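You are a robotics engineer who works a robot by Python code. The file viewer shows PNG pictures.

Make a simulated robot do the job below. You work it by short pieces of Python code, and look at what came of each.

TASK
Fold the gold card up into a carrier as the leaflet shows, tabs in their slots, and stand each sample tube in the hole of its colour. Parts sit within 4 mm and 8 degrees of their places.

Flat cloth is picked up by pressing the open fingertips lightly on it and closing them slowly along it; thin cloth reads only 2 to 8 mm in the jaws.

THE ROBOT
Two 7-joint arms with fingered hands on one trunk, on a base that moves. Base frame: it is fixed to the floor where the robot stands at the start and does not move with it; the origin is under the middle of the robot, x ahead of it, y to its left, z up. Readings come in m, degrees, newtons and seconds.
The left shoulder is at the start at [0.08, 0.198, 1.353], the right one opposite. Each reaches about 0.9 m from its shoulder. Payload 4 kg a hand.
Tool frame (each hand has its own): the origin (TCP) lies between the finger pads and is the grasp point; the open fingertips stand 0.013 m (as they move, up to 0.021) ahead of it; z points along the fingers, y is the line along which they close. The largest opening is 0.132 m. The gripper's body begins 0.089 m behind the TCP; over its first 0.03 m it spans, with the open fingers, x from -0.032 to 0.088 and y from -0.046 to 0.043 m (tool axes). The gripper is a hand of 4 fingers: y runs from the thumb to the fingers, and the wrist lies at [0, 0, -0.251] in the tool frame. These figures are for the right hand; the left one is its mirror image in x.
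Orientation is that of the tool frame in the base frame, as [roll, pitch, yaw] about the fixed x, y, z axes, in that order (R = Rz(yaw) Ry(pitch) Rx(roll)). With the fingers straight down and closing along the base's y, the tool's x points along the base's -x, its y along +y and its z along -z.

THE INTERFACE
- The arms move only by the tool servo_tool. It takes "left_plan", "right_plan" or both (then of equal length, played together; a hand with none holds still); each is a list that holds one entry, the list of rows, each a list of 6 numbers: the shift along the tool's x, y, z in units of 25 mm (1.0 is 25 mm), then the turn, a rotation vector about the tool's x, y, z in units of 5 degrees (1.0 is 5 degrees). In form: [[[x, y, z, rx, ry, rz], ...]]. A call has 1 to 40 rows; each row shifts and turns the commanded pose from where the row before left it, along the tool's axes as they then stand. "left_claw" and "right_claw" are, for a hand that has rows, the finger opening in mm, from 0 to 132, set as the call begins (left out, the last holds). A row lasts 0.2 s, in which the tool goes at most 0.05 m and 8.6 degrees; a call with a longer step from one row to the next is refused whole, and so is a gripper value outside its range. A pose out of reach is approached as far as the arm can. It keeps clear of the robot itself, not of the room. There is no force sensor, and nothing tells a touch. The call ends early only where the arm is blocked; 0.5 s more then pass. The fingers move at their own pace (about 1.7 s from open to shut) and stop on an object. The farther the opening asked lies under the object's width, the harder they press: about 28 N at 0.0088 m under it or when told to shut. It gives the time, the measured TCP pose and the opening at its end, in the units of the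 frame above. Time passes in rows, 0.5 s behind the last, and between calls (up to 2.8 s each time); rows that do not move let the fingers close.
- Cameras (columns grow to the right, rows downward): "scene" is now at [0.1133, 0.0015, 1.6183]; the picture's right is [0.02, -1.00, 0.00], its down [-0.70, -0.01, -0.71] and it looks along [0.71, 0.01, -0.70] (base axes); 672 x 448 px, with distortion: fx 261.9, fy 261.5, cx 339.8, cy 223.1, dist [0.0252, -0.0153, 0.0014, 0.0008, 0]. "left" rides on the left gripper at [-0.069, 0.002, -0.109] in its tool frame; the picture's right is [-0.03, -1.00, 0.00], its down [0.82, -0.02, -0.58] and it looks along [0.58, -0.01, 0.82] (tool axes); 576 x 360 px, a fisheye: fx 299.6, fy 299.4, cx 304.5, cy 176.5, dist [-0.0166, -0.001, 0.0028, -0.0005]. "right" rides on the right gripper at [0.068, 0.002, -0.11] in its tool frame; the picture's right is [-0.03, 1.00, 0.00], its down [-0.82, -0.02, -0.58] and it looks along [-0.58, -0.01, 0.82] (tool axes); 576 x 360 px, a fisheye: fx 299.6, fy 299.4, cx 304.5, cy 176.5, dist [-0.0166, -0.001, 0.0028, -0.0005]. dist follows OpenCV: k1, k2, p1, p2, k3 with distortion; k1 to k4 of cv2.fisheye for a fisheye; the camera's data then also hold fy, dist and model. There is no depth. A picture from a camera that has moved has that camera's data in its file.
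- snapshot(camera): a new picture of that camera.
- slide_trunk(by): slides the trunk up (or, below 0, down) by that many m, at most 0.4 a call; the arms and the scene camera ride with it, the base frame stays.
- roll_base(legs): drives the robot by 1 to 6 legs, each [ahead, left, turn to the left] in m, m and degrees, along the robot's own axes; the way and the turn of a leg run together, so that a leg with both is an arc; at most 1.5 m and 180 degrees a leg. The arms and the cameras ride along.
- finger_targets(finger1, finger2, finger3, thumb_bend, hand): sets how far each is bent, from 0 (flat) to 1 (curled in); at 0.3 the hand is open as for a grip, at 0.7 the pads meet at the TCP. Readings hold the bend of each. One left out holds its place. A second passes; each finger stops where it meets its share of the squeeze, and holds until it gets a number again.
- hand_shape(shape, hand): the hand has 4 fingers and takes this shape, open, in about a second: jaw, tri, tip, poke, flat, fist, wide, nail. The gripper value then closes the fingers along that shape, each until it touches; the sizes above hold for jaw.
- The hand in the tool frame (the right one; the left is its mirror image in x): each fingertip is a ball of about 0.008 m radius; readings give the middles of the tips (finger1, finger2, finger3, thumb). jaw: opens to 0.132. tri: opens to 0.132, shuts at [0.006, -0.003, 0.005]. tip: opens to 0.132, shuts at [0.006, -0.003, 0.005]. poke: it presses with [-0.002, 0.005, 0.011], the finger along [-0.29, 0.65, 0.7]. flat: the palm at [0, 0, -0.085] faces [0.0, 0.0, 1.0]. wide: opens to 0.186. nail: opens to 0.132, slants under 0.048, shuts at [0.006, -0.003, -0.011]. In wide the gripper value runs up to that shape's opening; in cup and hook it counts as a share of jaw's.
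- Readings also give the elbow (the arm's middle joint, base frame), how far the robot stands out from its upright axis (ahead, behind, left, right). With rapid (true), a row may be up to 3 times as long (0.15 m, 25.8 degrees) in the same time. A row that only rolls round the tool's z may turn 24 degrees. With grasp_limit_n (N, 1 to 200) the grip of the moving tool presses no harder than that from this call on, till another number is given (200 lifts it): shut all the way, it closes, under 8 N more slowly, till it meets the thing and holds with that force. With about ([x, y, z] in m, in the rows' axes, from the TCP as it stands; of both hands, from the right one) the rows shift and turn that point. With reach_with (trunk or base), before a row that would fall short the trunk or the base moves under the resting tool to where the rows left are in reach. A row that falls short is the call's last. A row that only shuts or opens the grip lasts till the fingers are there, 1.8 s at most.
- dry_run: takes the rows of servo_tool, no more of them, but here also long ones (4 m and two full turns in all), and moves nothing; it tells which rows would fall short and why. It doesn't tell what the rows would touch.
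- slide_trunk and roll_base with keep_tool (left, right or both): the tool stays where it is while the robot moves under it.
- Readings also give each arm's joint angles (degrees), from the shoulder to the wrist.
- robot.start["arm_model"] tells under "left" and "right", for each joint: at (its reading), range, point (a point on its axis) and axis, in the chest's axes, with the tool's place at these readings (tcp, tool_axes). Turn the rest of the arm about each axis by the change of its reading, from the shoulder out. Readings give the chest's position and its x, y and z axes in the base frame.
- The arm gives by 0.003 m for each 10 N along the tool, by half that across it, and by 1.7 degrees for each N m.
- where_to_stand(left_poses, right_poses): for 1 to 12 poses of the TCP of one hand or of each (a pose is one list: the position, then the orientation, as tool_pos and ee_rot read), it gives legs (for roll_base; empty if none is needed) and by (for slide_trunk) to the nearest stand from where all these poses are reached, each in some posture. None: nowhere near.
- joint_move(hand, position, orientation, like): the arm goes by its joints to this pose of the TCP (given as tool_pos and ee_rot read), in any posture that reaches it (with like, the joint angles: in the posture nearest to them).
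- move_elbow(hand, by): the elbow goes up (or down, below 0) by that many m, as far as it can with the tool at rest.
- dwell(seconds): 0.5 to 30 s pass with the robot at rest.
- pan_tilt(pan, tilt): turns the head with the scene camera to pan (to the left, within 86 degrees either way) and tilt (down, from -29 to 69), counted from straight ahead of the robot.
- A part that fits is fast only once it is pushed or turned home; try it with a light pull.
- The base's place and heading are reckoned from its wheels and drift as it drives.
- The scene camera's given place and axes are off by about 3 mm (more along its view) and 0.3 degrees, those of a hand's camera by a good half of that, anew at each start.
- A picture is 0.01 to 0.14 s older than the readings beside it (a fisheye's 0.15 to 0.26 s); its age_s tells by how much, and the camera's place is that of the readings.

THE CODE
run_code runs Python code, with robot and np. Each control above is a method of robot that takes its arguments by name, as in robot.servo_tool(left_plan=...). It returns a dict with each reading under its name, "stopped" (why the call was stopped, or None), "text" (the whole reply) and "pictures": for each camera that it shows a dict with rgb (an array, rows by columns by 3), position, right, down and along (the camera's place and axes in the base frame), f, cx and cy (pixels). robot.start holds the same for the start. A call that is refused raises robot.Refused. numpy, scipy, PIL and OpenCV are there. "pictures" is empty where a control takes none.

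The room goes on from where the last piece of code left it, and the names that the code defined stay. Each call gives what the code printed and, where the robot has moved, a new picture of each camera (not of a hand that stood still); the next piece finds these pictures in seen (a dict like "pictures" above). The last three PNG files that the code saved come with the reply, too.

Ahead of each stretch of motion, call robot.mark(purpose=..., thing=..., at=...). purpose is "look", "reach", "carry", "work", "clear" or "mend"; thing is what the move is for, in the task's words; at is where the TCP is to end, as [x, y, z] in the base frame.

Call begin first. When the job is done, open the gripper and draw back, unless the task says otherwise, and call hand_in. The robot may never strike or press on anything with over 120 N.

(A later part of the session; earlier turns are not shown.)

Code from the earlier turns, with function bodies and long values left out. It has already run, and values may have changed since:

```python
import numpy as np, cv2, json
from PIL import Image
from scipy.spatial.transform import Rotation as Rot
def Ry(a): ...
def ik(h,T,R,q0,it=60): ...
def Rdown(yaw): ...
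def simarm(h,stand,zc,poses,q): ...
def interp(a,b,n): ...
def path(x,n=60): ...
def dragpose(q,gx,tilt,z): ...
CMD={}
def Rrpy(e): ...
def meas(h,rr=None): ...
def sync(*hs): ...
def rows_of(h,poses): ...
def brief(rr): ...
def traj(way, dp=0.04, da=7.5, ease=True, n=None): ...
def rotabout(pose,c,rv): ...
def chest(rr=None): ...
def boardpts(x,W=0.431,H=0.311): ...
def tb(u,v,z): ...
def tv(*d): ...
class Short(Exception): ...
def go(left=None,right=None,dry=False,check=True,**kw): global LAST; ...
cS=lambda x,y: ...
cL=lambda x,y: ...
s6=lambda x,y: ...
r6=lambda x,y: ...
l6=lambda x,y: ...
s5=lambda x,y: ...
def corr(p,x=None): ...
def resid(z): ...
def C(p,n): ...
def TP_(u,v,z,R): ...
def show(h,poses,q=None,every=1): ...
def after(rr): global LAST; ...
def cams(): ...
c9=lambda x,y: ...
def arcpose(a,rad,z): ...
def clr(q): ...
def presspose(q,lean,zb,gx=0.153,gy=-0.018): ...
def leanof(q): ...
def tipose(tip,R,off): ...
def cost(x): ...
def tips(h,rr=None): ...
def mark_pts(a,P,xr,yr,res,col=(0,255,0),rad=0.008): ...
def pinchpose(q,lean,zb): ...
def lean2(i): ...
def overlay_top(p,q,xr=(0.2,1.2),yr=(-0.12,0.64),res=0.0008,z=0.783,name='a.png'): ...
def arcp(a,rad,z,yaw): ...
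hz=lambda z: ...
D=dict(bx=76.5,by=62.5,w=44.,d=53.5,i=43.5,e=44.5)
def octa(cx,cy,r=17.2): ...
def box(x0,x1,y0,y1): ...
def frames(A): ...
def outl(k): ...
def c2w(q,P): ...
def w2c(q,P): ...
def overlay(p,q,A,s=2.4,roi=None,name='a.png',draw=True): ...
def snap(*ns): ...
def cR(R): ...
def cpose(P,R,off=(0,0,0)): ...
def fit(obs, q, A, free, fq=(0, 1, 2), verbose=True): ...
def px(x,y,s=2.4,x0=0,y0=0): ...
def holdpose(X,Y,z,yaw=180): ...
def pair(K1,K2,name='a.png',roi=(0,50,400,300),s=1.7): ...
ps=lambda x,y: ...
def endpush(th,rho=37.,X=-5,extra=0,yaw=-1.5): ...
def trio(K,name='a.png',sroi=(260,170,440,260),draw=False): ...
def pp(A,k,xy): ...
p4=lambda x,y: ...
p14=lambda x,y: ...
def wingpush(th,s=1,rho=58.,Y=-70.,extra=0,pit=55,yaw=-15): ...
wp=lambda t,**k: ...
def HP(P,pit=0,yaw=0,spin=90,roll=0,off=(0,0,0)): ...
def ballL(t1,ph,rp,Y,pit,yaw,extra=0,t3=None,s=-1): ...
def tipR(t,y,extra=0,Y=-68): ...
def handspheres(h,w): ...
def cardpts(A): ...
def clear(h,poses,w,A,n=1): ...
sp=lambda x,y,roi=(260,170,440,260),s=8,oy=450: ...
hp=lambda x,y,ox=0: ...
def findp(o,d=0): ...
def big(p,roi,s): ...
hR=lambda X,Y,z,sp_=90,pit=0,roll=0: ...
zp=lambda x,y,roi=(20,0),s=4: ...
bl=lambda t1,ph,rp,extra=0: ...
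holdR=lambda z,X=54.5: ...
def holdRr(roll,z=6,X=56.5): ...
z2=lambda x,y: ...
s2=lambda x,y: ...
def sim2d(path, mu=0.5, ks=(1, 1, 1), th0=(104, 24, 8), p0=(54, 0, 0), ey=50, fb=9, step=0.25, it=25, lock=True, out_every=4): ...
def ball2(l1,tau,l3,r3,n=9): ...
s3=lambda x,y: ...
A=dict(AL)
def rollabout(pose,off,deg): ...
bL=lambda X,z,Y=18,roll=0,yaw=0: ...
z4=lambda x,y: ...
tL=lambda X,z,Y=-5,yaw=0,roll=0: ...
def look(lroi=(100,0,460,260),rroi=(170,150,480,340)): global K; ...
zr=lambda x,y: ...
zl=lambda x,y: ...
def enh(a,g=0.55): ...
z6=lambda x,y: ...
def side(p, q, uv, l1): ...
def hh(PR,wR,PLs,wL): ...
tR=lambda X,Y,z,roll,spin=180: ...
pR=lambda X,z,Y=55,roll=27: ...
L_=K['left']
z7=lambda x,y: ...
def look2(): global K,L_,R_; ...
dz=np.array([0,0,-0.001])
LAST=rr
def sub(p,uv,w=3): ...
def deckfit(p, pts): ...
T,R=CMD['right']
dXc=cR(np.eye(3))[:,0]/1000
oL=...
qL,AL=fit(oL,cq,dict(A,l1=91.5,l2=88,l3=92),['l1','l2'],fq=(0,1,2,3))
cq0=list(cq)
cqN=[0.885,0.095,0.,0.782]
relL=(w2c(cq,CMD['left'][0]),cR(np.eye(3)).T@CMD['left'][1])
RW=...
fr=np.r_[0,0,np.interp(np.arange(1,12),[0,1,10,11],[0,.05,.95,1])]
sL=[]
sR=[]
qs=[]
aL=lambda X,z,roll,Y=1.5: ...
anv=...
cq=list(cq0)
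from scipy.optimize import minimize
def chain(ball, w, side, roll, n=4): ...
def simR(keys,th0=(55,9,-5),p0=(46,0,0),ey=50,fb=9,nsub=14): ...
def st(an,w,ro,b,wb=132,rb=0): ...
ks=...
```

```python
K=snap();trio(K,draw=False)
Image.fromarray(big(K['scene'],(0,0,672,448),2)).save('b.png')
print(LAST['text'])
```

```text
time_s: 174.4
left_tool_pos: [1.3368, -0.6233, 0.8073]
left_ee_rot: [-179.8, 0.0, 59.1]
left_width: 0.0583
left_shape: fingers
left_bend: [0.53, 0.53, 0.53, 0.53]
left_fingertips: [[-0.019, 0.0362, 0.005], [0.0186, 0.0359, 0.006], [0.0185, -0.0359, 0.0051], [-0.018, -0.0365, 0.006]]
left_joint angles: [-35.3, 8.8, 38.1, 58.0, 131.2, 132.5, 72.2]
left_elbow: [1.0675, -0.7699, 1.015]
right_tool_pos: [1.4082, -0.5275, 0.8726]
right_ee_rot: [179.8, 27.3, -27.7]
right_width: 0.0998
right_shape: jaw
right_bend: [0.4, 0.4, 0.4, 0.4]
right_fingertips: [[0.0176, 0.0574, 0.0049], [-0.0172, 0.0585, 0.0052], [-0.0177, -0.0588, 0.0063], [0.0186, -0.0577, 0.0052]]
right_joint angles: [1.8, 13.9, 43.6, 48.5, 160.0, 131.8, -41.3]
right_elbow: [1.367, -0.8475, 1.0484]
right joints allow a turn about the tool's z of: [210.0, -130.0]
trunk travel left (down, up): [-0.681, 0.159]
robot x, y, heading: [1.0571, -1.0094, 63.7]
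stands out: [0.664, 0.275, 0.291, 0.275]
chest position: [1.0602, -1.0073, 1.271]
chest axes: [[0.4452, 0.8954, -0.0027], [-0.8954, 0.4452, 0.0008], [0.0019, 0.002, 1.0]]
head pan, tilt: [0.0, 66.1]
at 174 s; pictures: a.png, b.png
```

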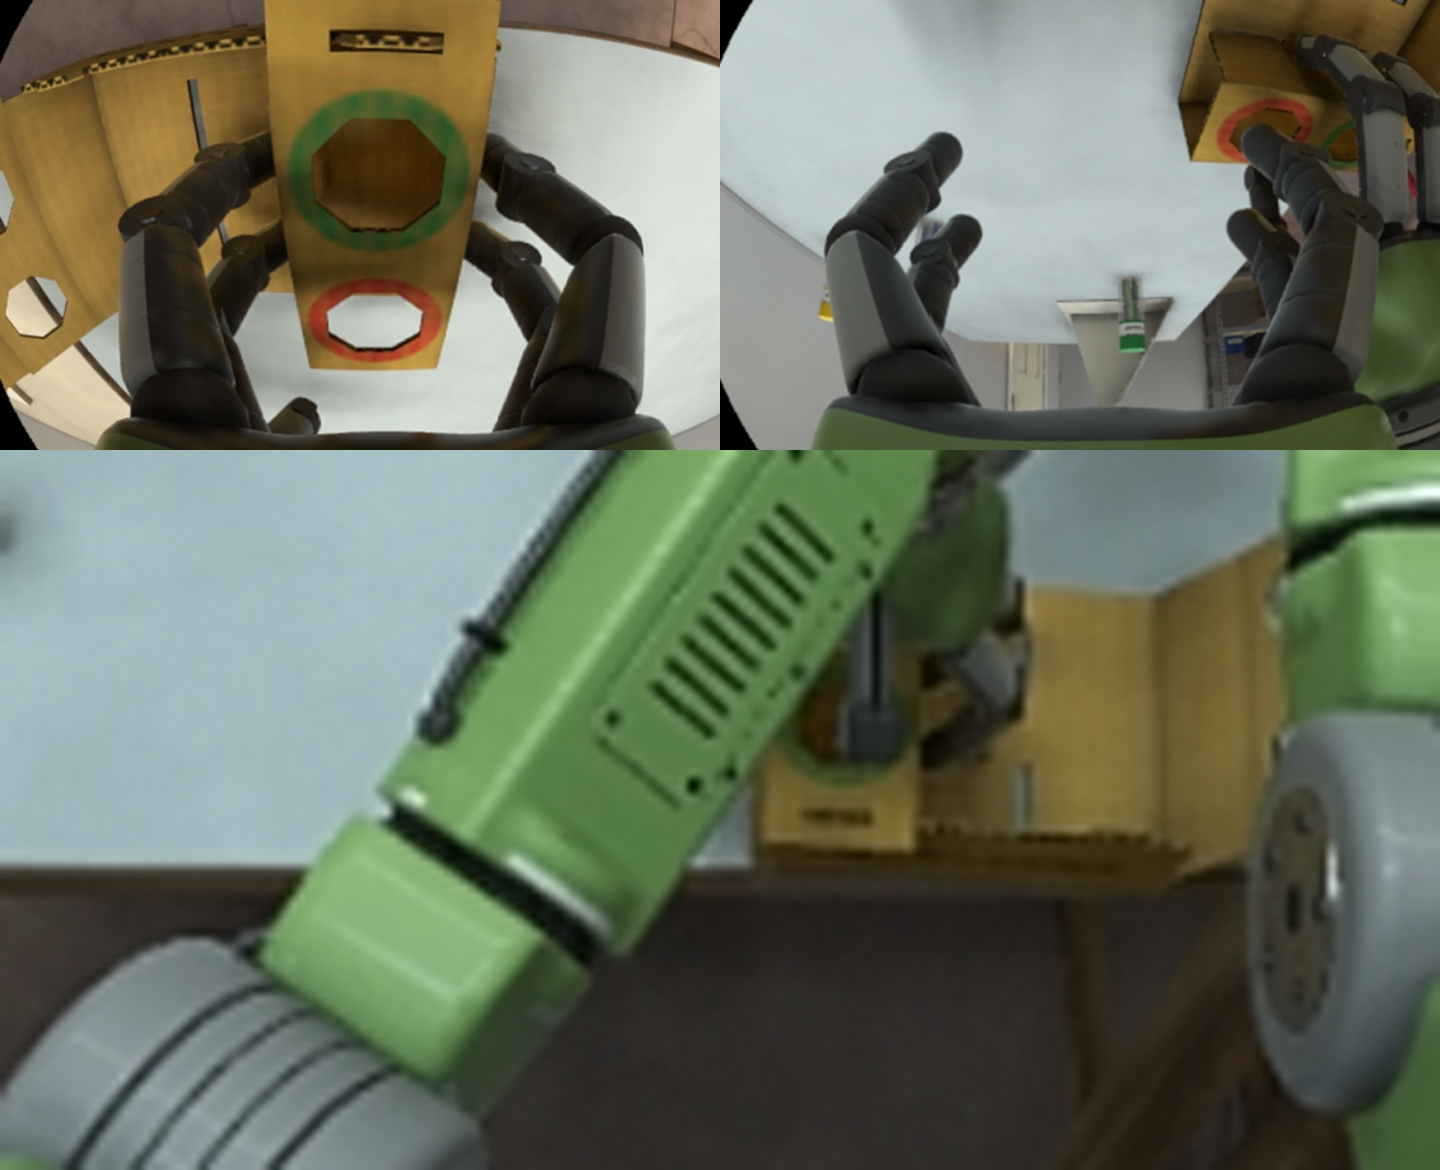

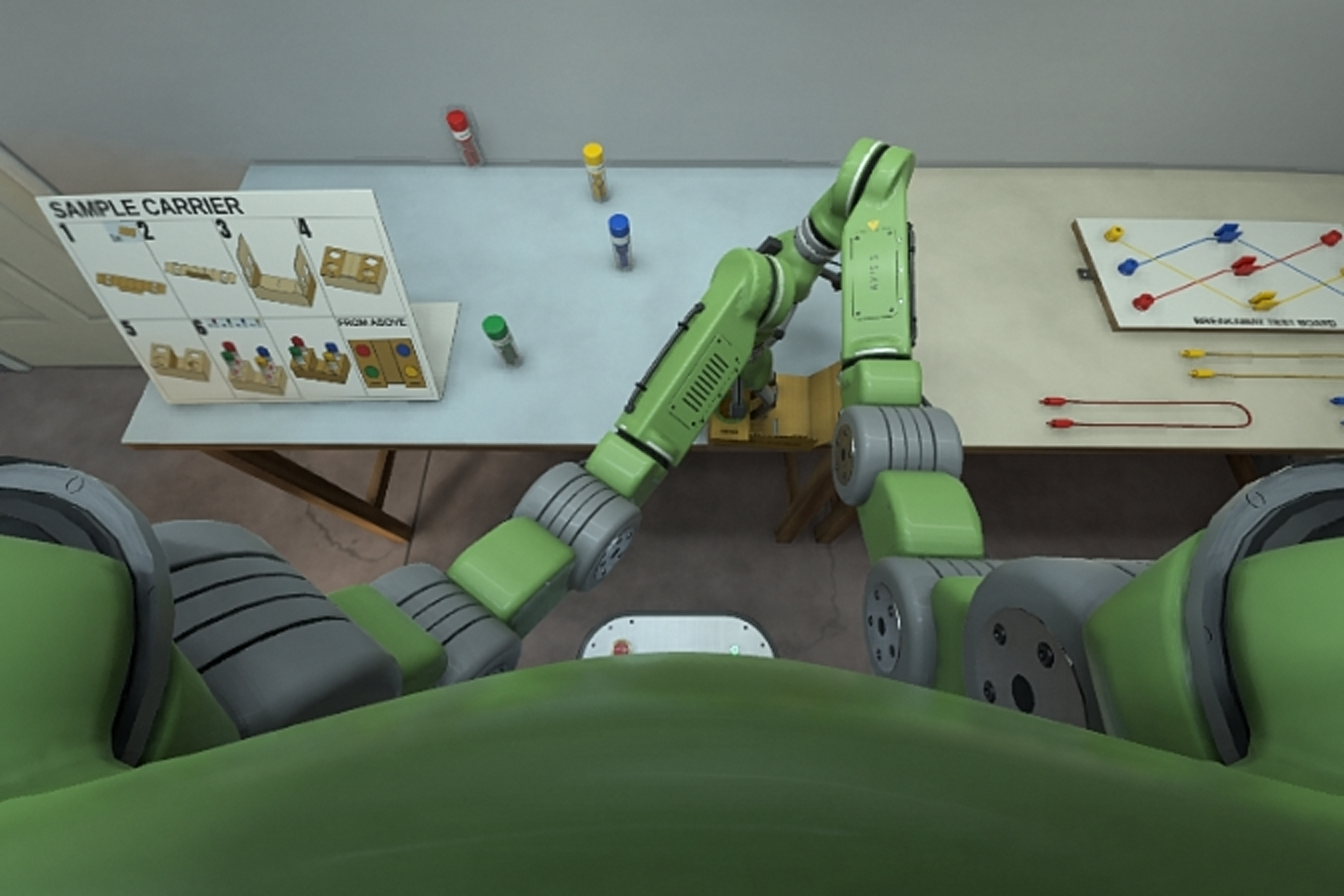

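```python
print(D)
from PIL import ImageDraw
def finger2(ball,ty,side,roll,n=4):
    # ty: tip offset from the hand axis (<=74 jaw path, up to 101 wide)
    if ty<=74: return chain(ball,2*(ty-8),side,roll,n)
    J=np.array([[74,5,8],[67.5,-19.4,9.5],[56.2,-50.9,10.5],[30,-88,12.]]);a=np.radians((ty-74)/27*18.2)
    d=J[:,:2]-J[3,:2];J[:,:2]=J[3,:2]+np.c_[d[:,0]*np.cos(a)+d[:,1]*np.sin(a),-d[:,0]*np.sin(a)+d[:,1]*np.cos(a)]
    ch=np.vstack([np.linspace(J[i],J[i+1],n+1)[:-1] for i in range(3)]+[J[3:]]);a=np.radians(roll)
    dx=side*(ch[:,0]-J[0,0]);up=J[0,1]-ch[:,1]
    return np.c_[ball[0]+dx*np.cos(a)+up*np.sin(a),ball[1]-dx*np.sin(a)+up*np.cos(a),ch[:,2]]
def cvx(P,poly):
    e=np.roll(poly,-1,0)-poly;nn=np.c_[e[:,1],-e[:,0]];nn/=np.linalg.norm(nn,axis=1)[:,None]
    return ((P[:,None]-poly[None])*nn[None]).sum(2).max(1)
TAB=np.array([(38,0),(61,0),(61,47.5),(57,50.5),(42,50.5),(38,47.5)],float);EW=np.array([(-77,0),(77,0),(77,43.5),(-77,43.5)],float);LB=np.array([(-79,-5),(-21,-5),(-21,46),(-79,46)],float)
def simW(keys,th0=(55,9,-5),p0=(46,0,0),ey=50,fb=9,mu=0.4,nsub=12,verbose=True,kc=1.5):
    th=np.array(th0,float);p=np.array(p0,float);Ls=np.array([44.3,53.7,46.5]);rec=[]
    sl=np.r_[np.linspace(2,13.5,8),np.linspace(39.5,53.7,10)]
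    def geo(x):
        a=np.radians(np.cumsum(x));d=np.c_[np.cos(a),np.sin(a)];return d,np.vstack([[77,0],[77,0]+np.cumsum(d*Ls[:,None],0)])
    def gaps(x,S):
        d,O=geo(x);r=S[:,None,:2]-O[None,:3];s=np.clip((r*d).sum(2),0,Ls);v=r-s[...,None]*d;dist=np.linalg.norm(v,axis=2)
        return dist-S[:,2:3]-1,s,v/dist[...,None]
    def stat(x):
        d,O=geo(x);P=O[1]+sl[:,None]*d[1];Q=O[2]+np.linspace(30,46.5,6)[:,None]*d[2]
        tip=O[3];zb=max(tip[1]-1.5,min(1.2-abs(tip[0]-24),3))
        return np.array([cvx(P,TAB).min(),cvx(P,EW).min(),cvx(Q,LB).min(),zb])
    Sp=keys[0]
    for (S0,S1) in zip(keys[:-1],keys[1:]):
        for t in np.linspace(0,1,nsub+1)[1:]:
            S=S0+(S1-S0)*t;t0=th.copy();g,s,nv=gaps(t0,Sp);d0,O0=geo(t0);fr=[]
            for i in np.where(g.min(1)<0)[0]:
                k=g[i].argmin();fr.append((i,k,s[i,k],np.array([-nv[i,k,1],nv[i,k,0]]),-2*kc*g[i,k],O0[k]+s[i,k]*d0[k]))
            def E(x):
                dd=abs(x-p);e=np.where(dd<ey,.5*dd**2,ey*dd-.5*ey*ey)+fb*np.sqrt((x-t0)**2+.002)+.1*(x-t0)**2
                e=np.radians(e.sum())+kc*(np.minimum(gaps(x,S)[0].min(1),0)**2).sum()+3*(np.minimum(stat(x),0)**2).sum()
                if fr:
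                    d,O=geo(x)
                    for i,k,ss,tt,N,P0 in fr: e+=mu*N*np.sqrt((((O[k]+ss*d[k]-P0)-(S[i,:2]-Sp[i,:2]))@tt)**2+.003)
                return e
            th=minimize(E,th,method='BFGS',options=dict(gtol=1e-3,maxiter=50)).x;p=np.clip(p,th-ey,th+ey);Sp=S
        g,s,nv=gaps(th,S);d,O=geo(th);cv=200/(ey+fb)
        c=[(int(i),int(g[i].argmin()),int(s[i,g[i].argmin()]),round(-2*kc*cv*g[i].min().item(),1)) for i in np.where(g.min(1)<0)[0]]
        rec.append((S,O,th.copy(),p.copy()))
        if verbose: print('b',S[0,:2].round(0),S[13,:2].round(0),'th',th.round(0),'dir',np.cumsum(th).round(0),'hinge',O[2].round(0),'tip',O[3].round(0),c,'tab/ew/lb/base',stat(th).round(1))
    return th,p,rec
def drawW(rec,name='a.png',s=1.7):
    W,H=int(330*s),int(200*s);nc=3;im=Image.new('RGB',(W*nc,H*((len(rec)+nc-1)//nc)),'white');dr=ImageDraw.Draw(im)
    for i,(S,O,th,p) in enumerate(rec):
        f=lambda P:(float((P[0]+90)*s+W*(i%nc)),float(H-10-P[1]*s+H*(i//nc)))
        for poly,c in((TAB,'gray'),(EW,'gray'),(LB,'orange')): dr.polygon([f(q) for q in poly],outline=c)
        for b in S:
            x,y=f(b);r=b[2]*s;dr.ellipse([x-r,y-r,x+r,y+r],outline='blue')
        dr.line([f(q) for q in O],fill='red',width=3);dr.text(f((-85,185)),str(th.round(0)),fill='black')
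    im.save(name)
def kb(roll,b,X0=-57,z0=53,rb=0):
    a=np.radians(roll);an=(X0+202*np.cos(a),z0-202*np.sin(a))
    return np.vstack([finger2(an,101,1,roll),finger2(b,74,-1,rb)])
keys=[kb(-22,(212,76)),kb(-15,(212,76)),kb(-8,(212,76)),kb(-3,(205,76)),kb(0,(190,76)),kb(0,(175,82)),kb(0,(162,86)),kb(0,(150,88)),kb(0,(142,88)),kb(0,(137,87))]
for mu in(0,0.45):
    th,p,rec=simW(keys,mu=mu);print(p)
drawW(rec)
```

```text
{'bx': 77.0, 'by': 63.5, 'w': 44.3, 'd': 53.7, 'i': 43.5, 'e': 43.0}
b [138. 105.] [212.  76.] th [52.  7. -5.] dir [52. 59. 54.] hinge [132.  81.] tip [159. 119.] [(0, 2, 23, 0.1)] tab/ew/lb/base [ 44.3  28.3 170.3 117.3]
b [143.  81.] [212.  76.] th [45.  3. -4.] dir [45. 47. 43.] hinge [145.  71.] tip [179. 102.] [(0, 2, 5, 0.3)] tab/ew/lb/base [ 48.9  32.9 187.9 100.8]
b [145.  64.] [205.  76.] th [38. -0. -4.] dir [38. 38. 33.] hinge [155.  60.] tip [193.  86.] [(0, 1, 48, 0.6)] tab/ew/lb/base [ 52.6  36.6 200.6  84. ]
b [145.  53.] [190.  76.] th [32.  1. 25.] dir [32. 33. 58.] hinge [160.  52.] tip [184.  92.] [(0, 1, 41, 4.7), (15, 2, 46, 2.6)] tab/ew/lb/base [ 55.4  39.4 196.7  90.3]
b [145.  53.] [175.  82.] th [28. 10. 40.] dir [28. 37. 77.] hinge [159.  53.] tip [169.  98.] [(0, 1, 42, 6.2), (14, 2, 38, 1.1), (15, 2, 44, 2.8)] tab/ew/lb/base [ 56.8  40.8 186.8  96.9]
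b [145.  53.] [162.  86.] th [22. 20. 54.] dir [22. 43. 97.] hinge [158.  53.] tip [152.  99.] [(0, 1, 44, 6.8), (13, 2, 32, 6.3)] tab/ew/lb/base [ 58.4  42.4 172.9  97.8]
b [145.  53.] [150.  88.] th [22. 21. 73.] dir [ 22.  43. 116.] hinge [157.  53.] tip [137.  95.] [(0, 1, 44, 4.4), (13, 2, 34, 5.8)] tab/ew/lb/base [ 58.6  42.6 158.4  93.3]
b [145.  53.] [142.  88.] th [21. 22. 81.] dir [ 21.  43. 124.] hinge [157.  53.] tip [131.  91.] [(0, 1, 44, 3.3), (3, 2, 26, 3.1), (4, 2, 32, 8.2), (5, 2, 40, 5.3), (13, 2, 37, 20.1)] tab/ew/lb/base [ 58.7  42.7 152.3  89.7]
b [145.  53.] [137.  87.] th [22. 19. 87.] dir [ 22.  40. 127.] hinge [159.  51.] tip [131.  88.] [(2, 2, 22, 4.2), (3, 2, 29, 12.2), (4, 2, 35, 20.1), (5, 2, 43, 21.0), (6, 2, 46, 5.5), (13, 2, 42, 52.7), (14, 2, 46, 6.1)] tab/ew/lb/base [ 58.7  42.7 152.3  86.7]
[46.      0.     36.6176]
b [138. 105.] [212.  76.] th [52.  7. -5.] dir [52. 59. 54.] hinge [132.  81.] tip [159. 119.] [(0, 2, 23, 0.1)] tab/ew/lb/base [ 44.3  28.3 170.3 117.3]
b [143.  81.] [212.  76.] th [44.  3. -4.] dir [44. 47. 43.] hinge [145.  71.] tip [179. 102.] [(0, 2, 5, 0.4)] tab/ew/lb/base [ 49.   33.  187.8 100.8]
b [145.  64.] [205.  76.] th [38. -0. -4.] dir [38. 38. 33.] hinge [155.  60.] tip [193.  86.] [(0, 1, 48, 0.6)] tab/ew/lb/base [ 52.6  36.6 200.6  84. ]
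b [145.  53.] [190.  76.] th [32.  1. 25.] dir [32. 33. 58.] hinge [160.  52.] tip [184.  92.] [(0, 1, 41, 4.0), (15, 2, 46, 2.9)] tab/ew/lb/base [ 55.3  39.3 196.7  90.3]
b [145.  53.] [175.  82.] th [28.  9. 40.] dir [28. 37. 77.] hinge [159.  53.] tip [170.  98.] [(0, 1, 42, 7.5), (14, 2, 38, 1.1), (15, 2, 44, 2.9)] tab/ew/lb/base [ 56.7  40.7 186.8  97. ]
b [145.  53.] [162.  86.] th [25. 16. 57.] dir [25. 41. 98.] hinge [158.  54.] tip [152. 100.] [(0, 1, 43, 9.9), (13, 2, 31, 6.5)] tab/ew/lb/base [ 57.8  41.8 172.7  98.1]
b [145.  53.] [150.  88.] th [23. 19. 74.] dir [ 23.  42. 116.] hinge [158.  53.] tip [137.  95.] [(0, 1, 44, 7.5), (13, 2, 34, 5.9)] tab/ew/lb/base [ 58.2  42.2 158.2  93.5]
b [145.  53.] [142.  88.] th [23. 20. 82.] dir [ 23.  42. 125.] hinge [158.  53.] tip [131.  91.] [(0, 1, 44, 7.5), (3, 2, 25, 2.1), (4, 2, 32, 7.7), (5, 2, 40, 5.5), (6, 2, 46, 0.6), (13, 2, 37, 20.1)] tab/ew/lb/base [ 58.4  42.4 152.   90. ]
b [145.  53.] [137.  87.] th [23. 20. 83.] dir [ 23.  43. 126.] hinge [157.  54.] tip [130.  91.] [(0, 1, 44, 11.5), (2, 2, 19, 3.0), (3, 2, 25, 10.5), (4, 2, 31, 17.9), (5, 2, 40, 18.2), (6, 2, 46, 15.8), (13, 2, 38, 55.4), (14, 2, 42, 9.1)] tab/ew/lb/base [ 58.4  42.4 150.6  89.5]
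[46.      0.     33.3914]
at 174 s; pictures: a.png
```

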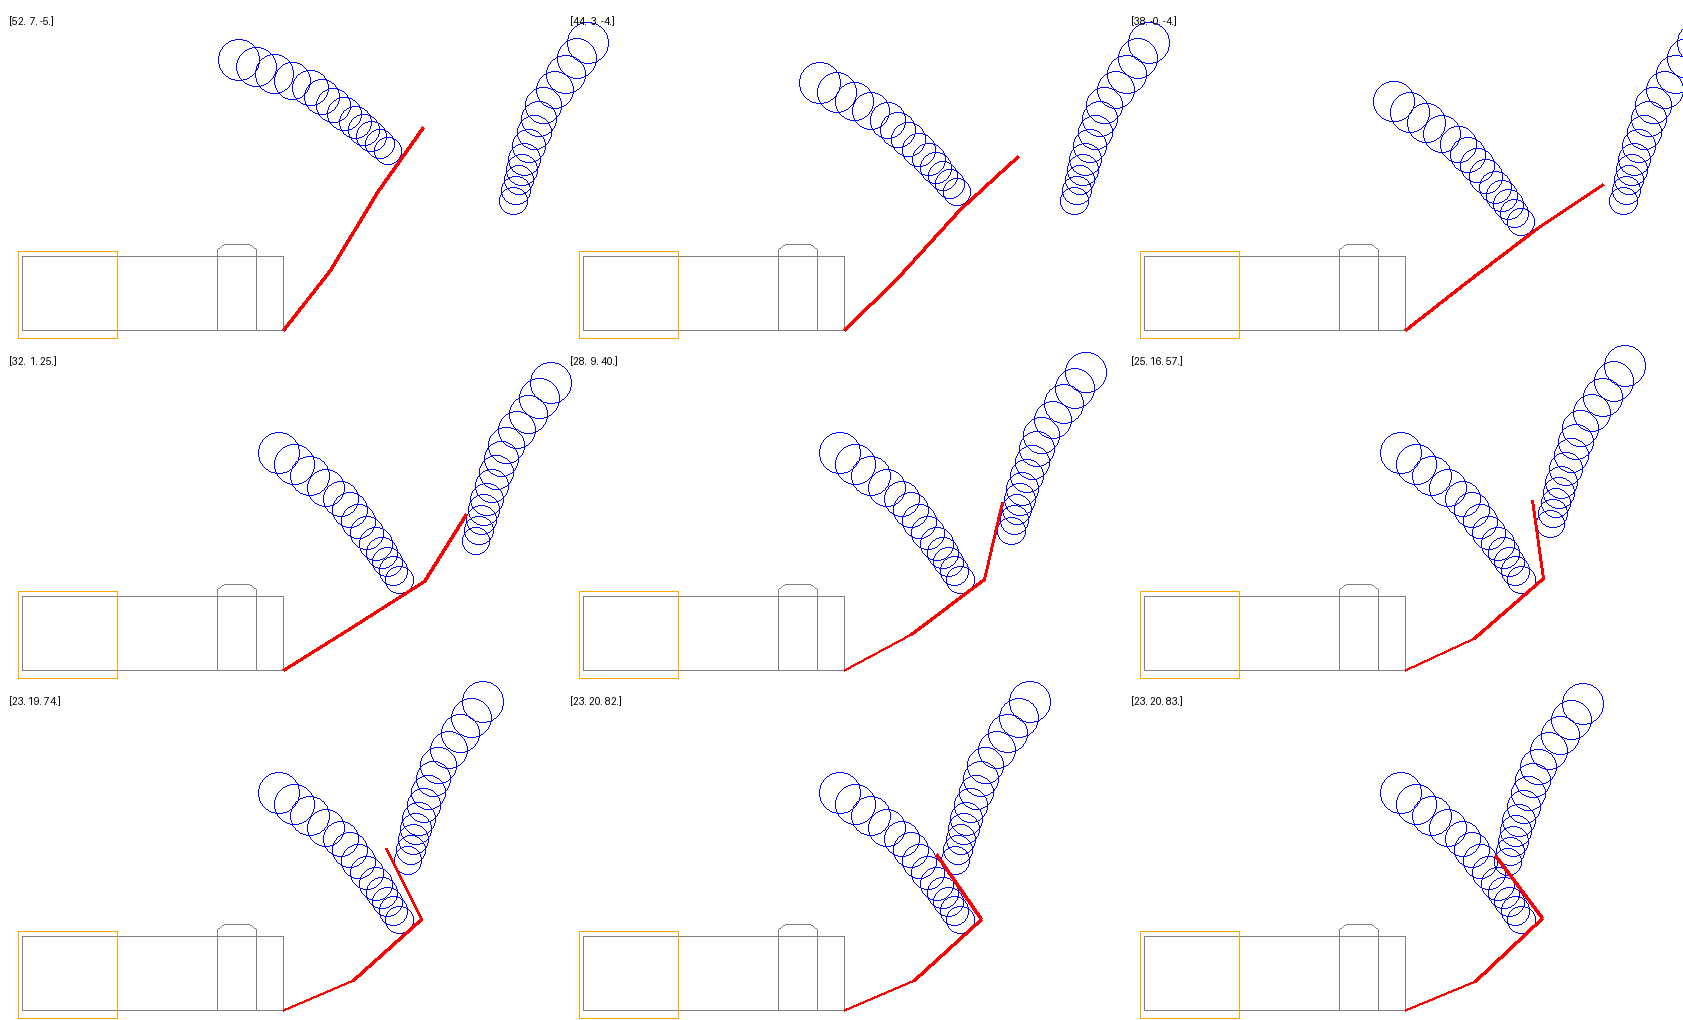

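```python
for X0,z0,bs in((-67,53,[(170,82),(155,87),(140,89),(130,88),(125,86)]),(-57,53,[(175,82),(162,86),(150,88),(144,88)])):
    keys=[kb(-22,(212,76),X0),kb(-8,(212,76),X0),kb(-3,(203,76),X0),kb(0,(188,76),X0)]+[kb(0,b,X0) for b in bs]
    th,p,rec=simW(keys,mu=0.4);print(p)
def kc_(b,w=132,rb=0):
    a=np.radians(rb);span=w+16
    return np.vstack([finger2(b,w/2+8,-1,rb),finger2((b[0]+span*np.cos(a),b[1]-span*np.sin(a)),w/2+8,1,rb)])
path_=[(135,115),(100,115),(70,118),(45,117),(25,110),(14,95),(9,80),(6,64),(4,50),(3,40)]
for p3 in(33,45):
  for mu in(0.1,0.45):
    print('p3',p3,'mu',mu)
    th,p,rec=simW([kc_(b) for b in path_],th0=(40,7,p3+8),p0=(46,0,p3),mu=mu);print(p)
drawW(rec)
```

```text
1, 41, 0.6)] tab/ew/lb/base [ 51.   35.  194.4  92.9]
b [135.  53.] [188.  76.] th [35.  2. 17.] dir [35. 37. 54.] hinge [156.  58.] tip [183.  96.] [(0, 1, 33, 3.4), (16, 2, 46, 2.9)] tab/ew/lb/base [ 53.8  37.8 194.5  94.3]
b [135.  53.] [170.  82.] th [31. 12. 33.] dir [31. 43. 76.] hinge [154.  59.] tip [166. 104.] [(0, 1, 35, 6.3), (16, 2, 44, 3.2)] tab/ew/lb/base [ 55.4  39.4 182.7 103. ]
b [135.  53.] [155.  87.] th [26. 24. 50.] dir [ 26.  50. 100.] hinge [151.  60.] tip [143. 106.] [(0, 1, 37, 13.0), (13, 2, 25, 8.0)] tab/ew/lb/base [ 57.2  41.2 164.3 104.8]
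b [135.  53.] [140.  89.] th [24. 28. 75.] dir [ 24.  52. 126.] hinge [151.  60.] tip [124.  97.] [(0, 1, 38, 8.3), (13, 2, 29, 6.8)] tab/ew/lb/base [ 57.8  41.8 144.5  96. ]
b [135.  53.] [130.  88.] th [21. 33. 80.] dir [ 21.  54. 133.] hinge [150.  60.] tip [118.  93.] [(0, 1, 39, 8.5), (5, 2, 38, 8.4), (6, 2, 46, 19.1), (13, 2, 34, 38.8)] tab/ew/lb/base [ 58.4  42.4 138.8  91.8]
b [135.  53.] [125.  86.] th [18. 39. 76.] dir [ 18.  57. 134.] hinge [148.  59.] tip [116.  93.] [(0, 1, 41, 12.2), (4, 2, 29, 14.1), (5, 2, 37, 24.9), (6, 2, 46, 35.7), (7, 2, 46, 8.4), (13, 2, 35, 73.2), (14, 2, 38, 22.3)] tab/ew/lb/base [ 59.2  43.2 137.1  91.2]
[46.      0.     30.6273]
b [143.  81.] [212.  76.] th [44.  3. -5.] dir [44. 47. 43.] hinge [145.  71.] tip [179. 102.] [(0, 2, 5, 0.4)] tab/ew/lb/base [ 49.   33.  187.9 100.7]
b [145.  64.] [203.  76.] th [38. -0. -4.] dir [38. 38. 33.] hinge [155.  60.] tip [193.  85.] [(0, 1, 48, 0.6)] tab/ew/lb/base [ 52.6  36.6 200.7  83.8]
b [145.  53.] [188.  76.] th [31.  2. 27.] dir [31. 33. 60.] hinge [160.  52.] tip [183.  93.] [(0, 1, 41, 4.3), (15, 2, 46, 2.4), (16, 2, 46, 0.4)] tab/ew/lb/base [ 55.5  39.5 195.7  91.3]
b [145.  53.] [175.  82.] th [28.  9. 40.] dir [28. 37. 77.] hinge [159.  53.] tip [170.  98.] [(0, 1, 42, 7.4), (14, 2, 38, 1.1), (15, 2, 44, 2.9)] tab/ew/lb/base [ 56.7  40.7 186.8  97. ]
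b [145.  53.] [162.  86.] th [24. 17. 57.] dir [24. 41. 98.] hinge [158.  54.] tip [152. 100.] [(0, 1, 43, 9.6), (13, 2, 31, 6.4)] tab/ew/lb/base [ 57.8  41.8 172.7  98.1]
b [145.  53.] [150.  88.] th [23. 19. 74.] dir [ 23.  42. 116.] hinge [158.  53.] tip [137.  95.] [(0, 1, 44, 7.2), (13, 2, 34, 5.9)] tab/ew/lb/base [ 58.2  42.2 158.2  93.5]
b [145.  53.] [144.  88.] th [22. 20. 82.] dir [ 22.  42. 124.] hinge [158.  53.] tip [132.  92.] [(0, 1, 44, 6.2), (4, 2, 32, 3.3), (13, 2, 36, 8.4)] tab/ew/lb/base [ 58.4  42.4 152.6  90.2]
[46.      0.     31.5479]
p3 33 mu 0.1
b [100. 115.] [248. 115.] th [40.  6. 40.] dir [40. 47. 87.] hinge [147.  68.] tip [150. 114.] [] tab/ew/lb/base [ 51.1  35.1 170.  112.9]
b [ 70. 118.] [218. 118.] th [41.  6. 40.] dir [41. 47. 86.] hinge [147.  68.] tip [150. 114.] [] tab/ew/lb/base [ 50.9  34.9 170.2 113. ]
b [ 45. 117.] [193. 117.] th [41.  5. 39.] dir [41. 47. 86.] hinge [147.  68.] tip [151. 115.] [] tab/ew/lb/base [ 50.7  34.7 170.4 113.1]
b [ 25. 110.] [173. 110.] th [42.  5. 39.] dir [42. 47. 85.] hinge [147.  68.] tip [151. 115.] [] tab/ew/lb/base [ 50.5  34.5 170.6 113.2]
b [14. 95.] [162.  95.] th [45.  5. 38.] dir [45. 50. 88.] hinge [143.  72.] tip [145. 119.] [(17, 2, 46, 0.3)] tab/ew/lb/base [ 48.8  32.8 165.4 117. ]
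b [ 9. 80.] [157.  80.] th [51.  5. 38.] dir [51. 56. 94.] hinge [135.  79.] tip [131. 125.] [(20, 2, 46, 0.5)] tab/ew/lb/base [ 45.   29.  152.1 123.9]
b [ 6. 64.] [154.  64.] th [56.  8. 39.] dir [ 56.  65. 103.] hinge [125.  85.] tip [114. 131.] [(23, 2, 46, 1.1)] tab/ew/lb/base [ 41.5  25.5 134.9 129.1]
b [ 4. 50.] [152.  50.] th [60. 11. 39.] dir [ 60.  71. 111.] hinge [117.  89.] tip [100. 133.] [(25, 2, 46, 1.3)] tab/ew/lb/base [ 39.   23.  121.5 131.1]
b [ 3. 40.] [151.  40.] th [62. 12. 40.] dir [ 62.  75. 114.] hinge [112.  91.] tip [ 93. 133.] [(25, 2, 40, 0.8)] tab/ew/lb/base [ 37.2  21.2 113.7 131.8]
[46.  0. 33.]
p3 33 mu 0.45
b [100. 115.] [248. 115.] th [40.  6. 40.] dir [40. 47. 87.] hinge [147.  68.] tip [150. 114.] [] tab/ew/lb/base [ 51.1  35.1 170.  112.9]
b [ 70. 118.] [218. 118.] th [41.  6. 40.] dir [41. 47. 86.] hinge [147.  68.] tip [150. 114.] [] tab/ew/lb/base [ 50.9  34.9 170.2 113. ]
b [ 45. 117.] [193. 117.] th [41.  5. 39.] dir [41. 47. 86.] hinge [147.  68.] tip [151. 115.] [] tab/ew/lb/base [ 50.7  34.7 170.4 113.1]
b [ 25. 110.] [173. 110.] th [42.  5. 39.] dir [42. 47. 85.] hinge [147.  68.] tip [151. 115.] [] tab/ew/lb/base [ 50.5  34.5 170.6 113.2]
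b [14. 95.] [162.  95.] th [45.  5. 38.] dir [45. 50. 88.] hinge [143.  72.] tip [145. 118.] [(17, 2, 46, 0.4)] tab/ew/lb/base [ 48.8  32.8 165.5 117. ]
b [ 9. 80.] [157.  80.] th [51.  5. 38.] dir [51. 56. 95.] hinge [135.  79.] tip [131. 125.] [(20, 2, 46, 0.8)] tab/ew/lb/base [ 45.1  29.1 152.2 123.8]
b [ 6. 64.] [154.  64.] th [47.  6. 57.] dir [ 47.  53. 109.] hinge [140.  75.] tip [124. 119.] [(21, 2, 43, 0.6), (22, 2, 46, 3.4)] tab/ew/lb/base [ 47.6  31.6 145.4 117.4]
b [ 4. 50.] [152.  50.] th [51. 12. 56.] dir [ 51.  62. 118.] hinge [130.  82.] tip [108. 123.] [(23, 2, 41, 1.0), (24, 2, 46, 0.1)] tab/ew/lb/base [ 45.1  29.1 129.2 121.3]
b [ 3. 40.] [151.  40.] th [55. 14. 55.] dir [ 55.  68. 123.] hinge [123.  86.] tip [ 97. 125.] [(25, 2, 46, 1.8)] tab/ew/lb/base [ 42.4  26.4 118.1 123.3]
[46.  0. 33.]
p3 45 mu 0.1
b [100. 115.] [248. 115.] th [40.  6. 53.] dir [40. 46. 99.] hinge [148.  67.] tip [141. 113.] [] tab/ew/lb/base [ 51.6  35.6 162.3 111.3]
b [ 70. 118.] [218. 118.] th [40.  6. 52.] dir [40. 46. 98.] hinge [148.  67.] tip [142. 113.] [] tab/ew/lb/base [ 51.3  35.3 162.7 111.7]
b [ 45. 117.] [193. 117.] th [40.  5. 51.] dir [40. 46. 97.] hinge [148.  67.] tip [142. 113.] [] tab/ew/lb/base [ 51.1  35.1 163.  112. ]
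b [ 25. 110.] [173. 110.] th [41.  5. 51.] dir [41. 46. 97.] hinge [148.  68.] tip [142. 114.] [] tab/ew/lb/base [ 50.9  34.9 163.2 112.3]
b [14. 95.] [162.  95.] th [41.  5. 51.] dir [41. 46. 96.] hinge [148.  68.] tip [142. 114.] [] tab/ew/lb/base [ 50.7  34.7 163.4 112.5]
b [ 9. 80.] [157.  80.] th [45.  5. 50.] dir [ 45.  50. 100.] hinge [142.  73.] tip [134. 119.] [(19, 2, 46, 0.3)] tab/ew/lb/base [ 48.3  32.3 155.  117.1]
b [ 6. 64.] [154.  64.] th [52.  5. 50.] dir [ 52.  57. 108.] hinge [133.  80.] tip [119. 125.] [(22, 2, 46, 0.6)] tab/ew/lb/base [ 44.2  28.2 139.8 123.1]
b [ 4. 50.] [152.  50.] th [56.  8. 52.] dir [ 56.  65. 116.] hinge [125.  85.] tip [104. 127.] [(24, 2, 46, 0.8)] tab/ew/lb/base [ 41.4  25.4 124.9 125.6]
b [ 3. 40.] [151.  40.] th [59. 10. 52.] dir [ 59.  69. 121.] hinge [119.  88.] tip [ 95. 128.] [(25, 2, 44, 0.8)] tab/ew/lb/base [ 39.6  23.6 116.  126.4]
[46.  0. 45.]
p3 45 mu 0.45
b [100. 115.] [248. 115.] th [39.  6. 53.] dir [39. 46. 99.] hinge [149.  67.] tip [141. 113.] [] tab/ew/lb/base [ 51.6  35.6 162.4 111.2]
b [ 70. 118.] [218. 118.] th [40.  6. 52.] dir [40. 46. 98.] hinge [148.  67.] tip [142. 113.] [] tab/ew/lb/base [ 51.3  35.3 162.8 111.6]
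b [ 45. 117.] [193. 117.] th [40.  5. 52.] dir [40. 46. 97.] hinge [148.  67.] tip [142. 113.] [] tab/ew/lb/base [ 51.1  35.1 163.  111.9]
b [ 25. 110.] [173. 110.] th [41.  5. 51.] dir [41. 46. 97.] hinge [148.  68.] tip [142. 114.] [] tab/ew/lb/base [ 50.9  34.9 163.2 112.2]
b [14. 95.] [162.  95.] th [41.  5. 51.] dir [41. 46. 96.] hinge [148.  68.] tip [142. 114.] [] tab/ew/lb/base [ 50.7  34.7 163.4 112.5]
b [ 9. 80.] [157.  80.] th [45.  5. 50.] dir [ 45.  50. 101.] hinge [143.  73.] tip [134. 118.] [(19, 2, 46, 0.5)] tab/ew/lb/base [ 48.4  32.4 155.  117. ]
b [ 6. 64.] [154.  64.] th [49.  5. 56.] dir [ 49.  54. 110.] hinge [138.  77.] tip [122. 121.] [(22, 2, 46, 2.3)] tab/ew/lb/base [ 46.3  30.3 142.8 119.1]
b [ 4. 50.] [152.  50.] th [51.  8. 61.] dir [ 51.  59. 120.] hinge [132.  81.] tip [109. 121.] [(18, 1, 53, 1.3), (23, 2, 43, 0.7)] tab/ew/lb/base [ 44.7  28.7 130.  119.5]
b [ 3. 40.] [151.  40.] th [55. 10. 60.] dir [ 55.  65. 125.] hinge [125.  85.] tip [ 99. 123.] [(20, 1, 53, 1.0), (24, 2, 38, 0.6), (25, 2, 46, 0.3)] tab/ew/lb/base [ 42.3  26.3 119.7 121.5]
[46.  0. 45.]
at 174 s; pictures: a.png
```

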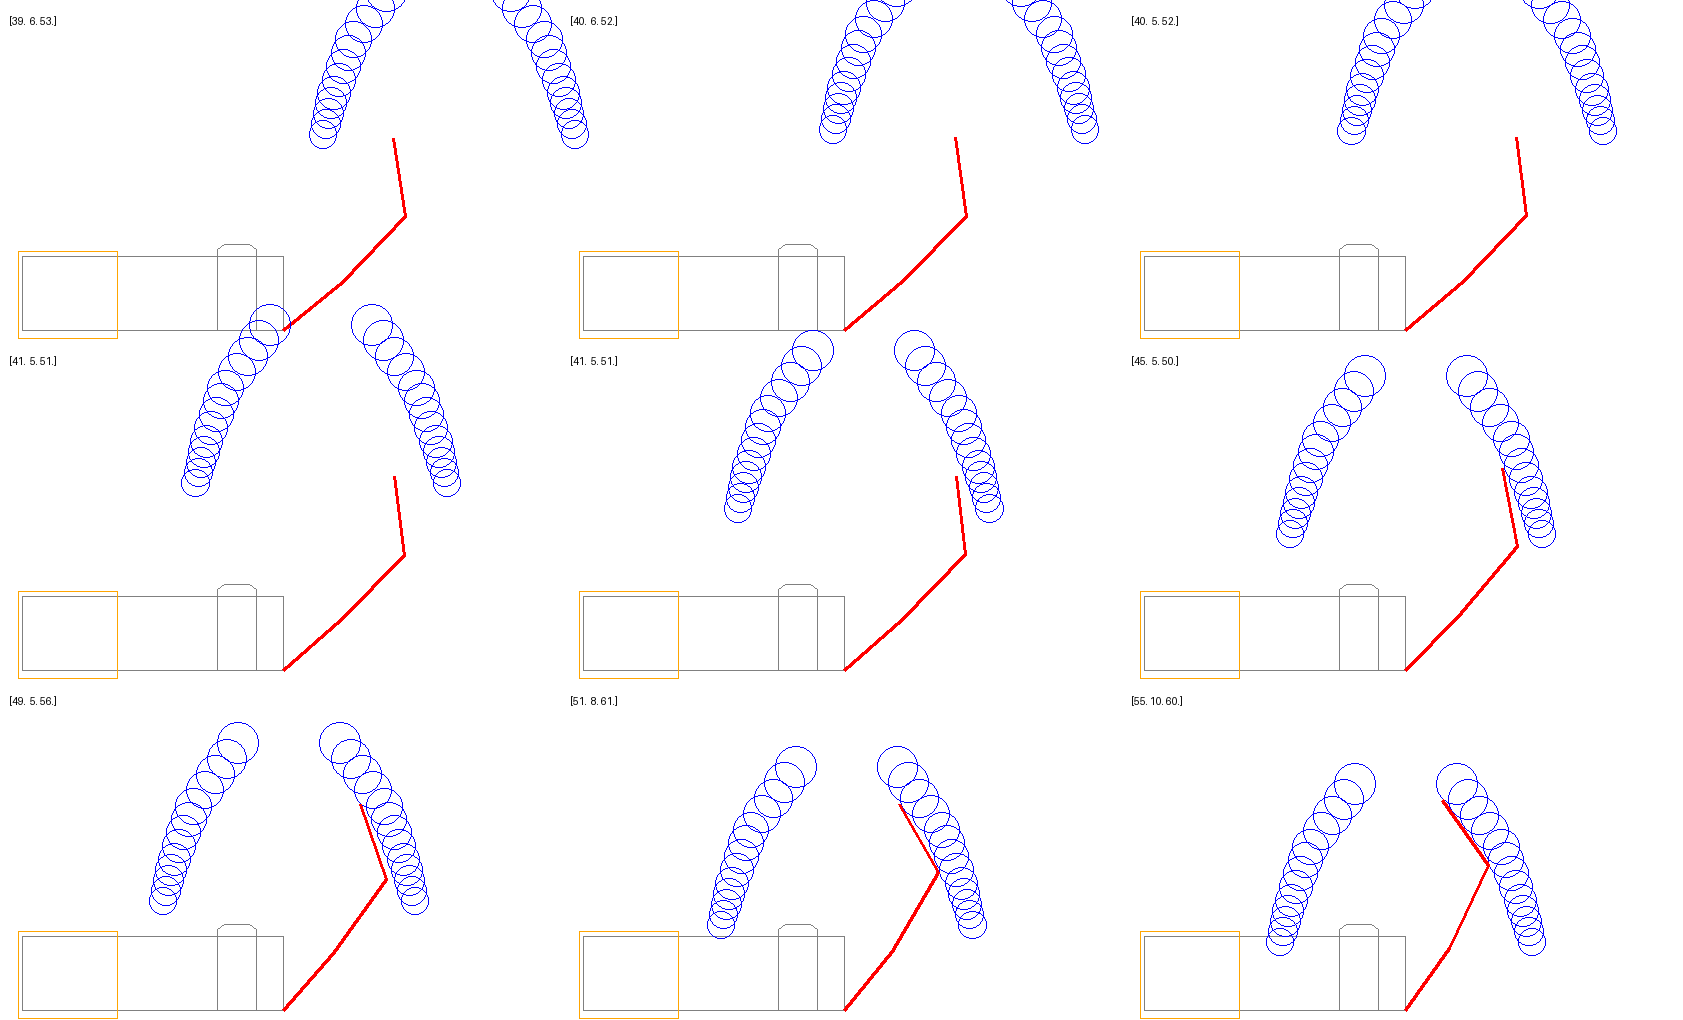

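```python
path_=[(168,98),(140,110),(110,120),(80,124),(50,122),(28,113),(15,98),(9,82),(6,66),(4,52),(3,42)]
def summ(rec):
    for S,O,th,p in rec: print('  b',S[0,:2].round(0),'th',th.round(0),'dir',np.cumsum(th).round(0),'hinge',O[2].round(0),'tip',O[3].round(0))
for p3,mu in((32,0.1),(32,0.45),(45,0.45)):
    print('p3',p3,'mu',mu)
    th,p,rec=simW([kc_(b) for b in path_],th0=(40,7,p3+8),p0=(46,0,p3),mu=mu,verbose=False);summ(rec);print(p)
    if (p3,mu)==(32,0.45): drawW(rec,s=1.5)
```

```text
p3 32 mu 0.1
  b [140. 110.] th [50.  7. 39.] dir [50. 57. 97.] hinge [135.  79.] tip [129. 125.]
  b [110. 120.] th [64.  9. 39.] dir [ 64.  73. 112.] hinge [112.  91.] tip [ 95. 134.]
  b [ 80. 124.] th [73. 17. 39.] dir [ 73.  89. 129.] hinge [91. 96.] tip [ 62. 132.]
  b [ 50. 122.] th [80. 24. 40.] dir [ 80. 104. 144.] hinge [71. 96.] tip [ 34. 123.]
  b [ 28. 113.] th [86. 31. 41.] dir [ 86. 117. 158.] hinge [56. 92.] tip [ 13. 110.]
  b [15. 98.] th [88. 40. 46.] dir [ 88. 129. 174.] hinge [45. 86.] tip [-2. 91.]
  b [ 9. 82.] th [89. 52. 51.] dir [ 89. 140. 191.] hinge [37. 79.] tip [-9. 70.]
  b [ 6. 66.] th [88. 66. 52.] dir [ 88. 154. 205.] hinge [30. 68.] tip [-12.  48.]
  b [ 4. 52.] th [88. 77. 52.] dir [ 88. 165. 217.] hinge [27. 58.] tip [-11.  30.]
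  b [ 3. 42.] th [86. 85. 52.] dir [ 86. 171. 223.] hinge [27. 52.] tip [-7. 21.]
[46.     35.0588 32.    ]
p3 32 mu 0.45
  b [140. 110.] th [50.  7. 40.] dir [50. 57. 97.] hinge [135.  79.] tip [129. 125.]
  b [110. 120.] th [64.  9. 39.] dir [ 64.  73. 112.] hinge [112.  91.] tip [ 95. 134.]
  b [ 80. 124.] th [73. 15. 39.] dir [ 73.  89. 128.] hinge [91. 96.] tip [ 62. 133.]
  b [ 50. 122.] th [82. 22. 40.] dir [ 82. 104. 144.] hinge [70. 96.] tip [ 33. 124.]
  b [ 28. 113.] th [89. 28. 40.] dir [ 89. 117. 157.] hinge [54. 92.] tip [ 11. 111.]
  b [15. 98.] th [90. 39. 44.] dir [ 90. 129. 173.] hinge [43. 86.] tip [-3. 91.]
  b [ 9. 82.] th [90. 50. 53.] dir [ 90. 140. 192.] hinge [36. 79.] tip [-9. 69.]
  b [ 6. 66.] th [88. 65. 55.] dir [ 88. 152. 207.] hinge [31. 69.] tip [-10.  48.]
  b [ 4. 52.] th [88. 76. 54.] dir [ 88. 164. 218.] hinge [27. 59.] tip [-9. 30.]
  b [ 3. 42.] th [88. 83. 54.] dir [ 88. 171. 225.] hinge [25. 52.] tip [-7. 19.]
[46.     33.3043 32.    ]
p3 45 mu 0.45
  b [140. 110.] th [46.  7. 52.] dir [ 46.  53. 105.] hinge [140.  75.] tip [128. 120.]
  b [110. 120.] th [61.  7. 52.] dir [ 61.  68. 121.] hinge [118.  89.] tip [ 94. 129.]
  b [ 80. 124.] th [70. 14. 52.] dir [ 70.  84. 137.] hinge [98. 95.] tip [ 64. 127.]
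  b [ 50. 122.] th [78. 21. 53.] dir [ 78.  99. 151.] hinge [78. 96.] tip [ 38. 119.]
  b [ 28. 113.] th [84. 27. 53.] dir [ 84. 111. 164.] hinge [62. 94.] tip [ 18. 107.]
  b [15. 98.] th [86. 36. 58.] dir [ 86. 122. 180.] hinge [51. 89.] tip [ 5. 89.]
  b [ 9. 82.] th [87. 46. 66.] dir [ 87. 132. 198.] hinge [44. 84.] tip [-1. 70.]
  b [ 6. 66.] th [86. 57. 71.] dir [ 86. 143. 214.] hinge [37. 76.] tip [-2. 50.]
  b [ 4. 52.] th [86. 68. 71.] dir [ 86. 154. 225.] hinge [31. 67.] tip [-1. 34.]
  b [ 3. 42.] th [86. 75. 71.] dir [ 86. 161. 232.] hinge [29. 62.] tip [ 1. 25.]
[46.     24.9897 45.    ]
at 174 s; pictures: a.png
```

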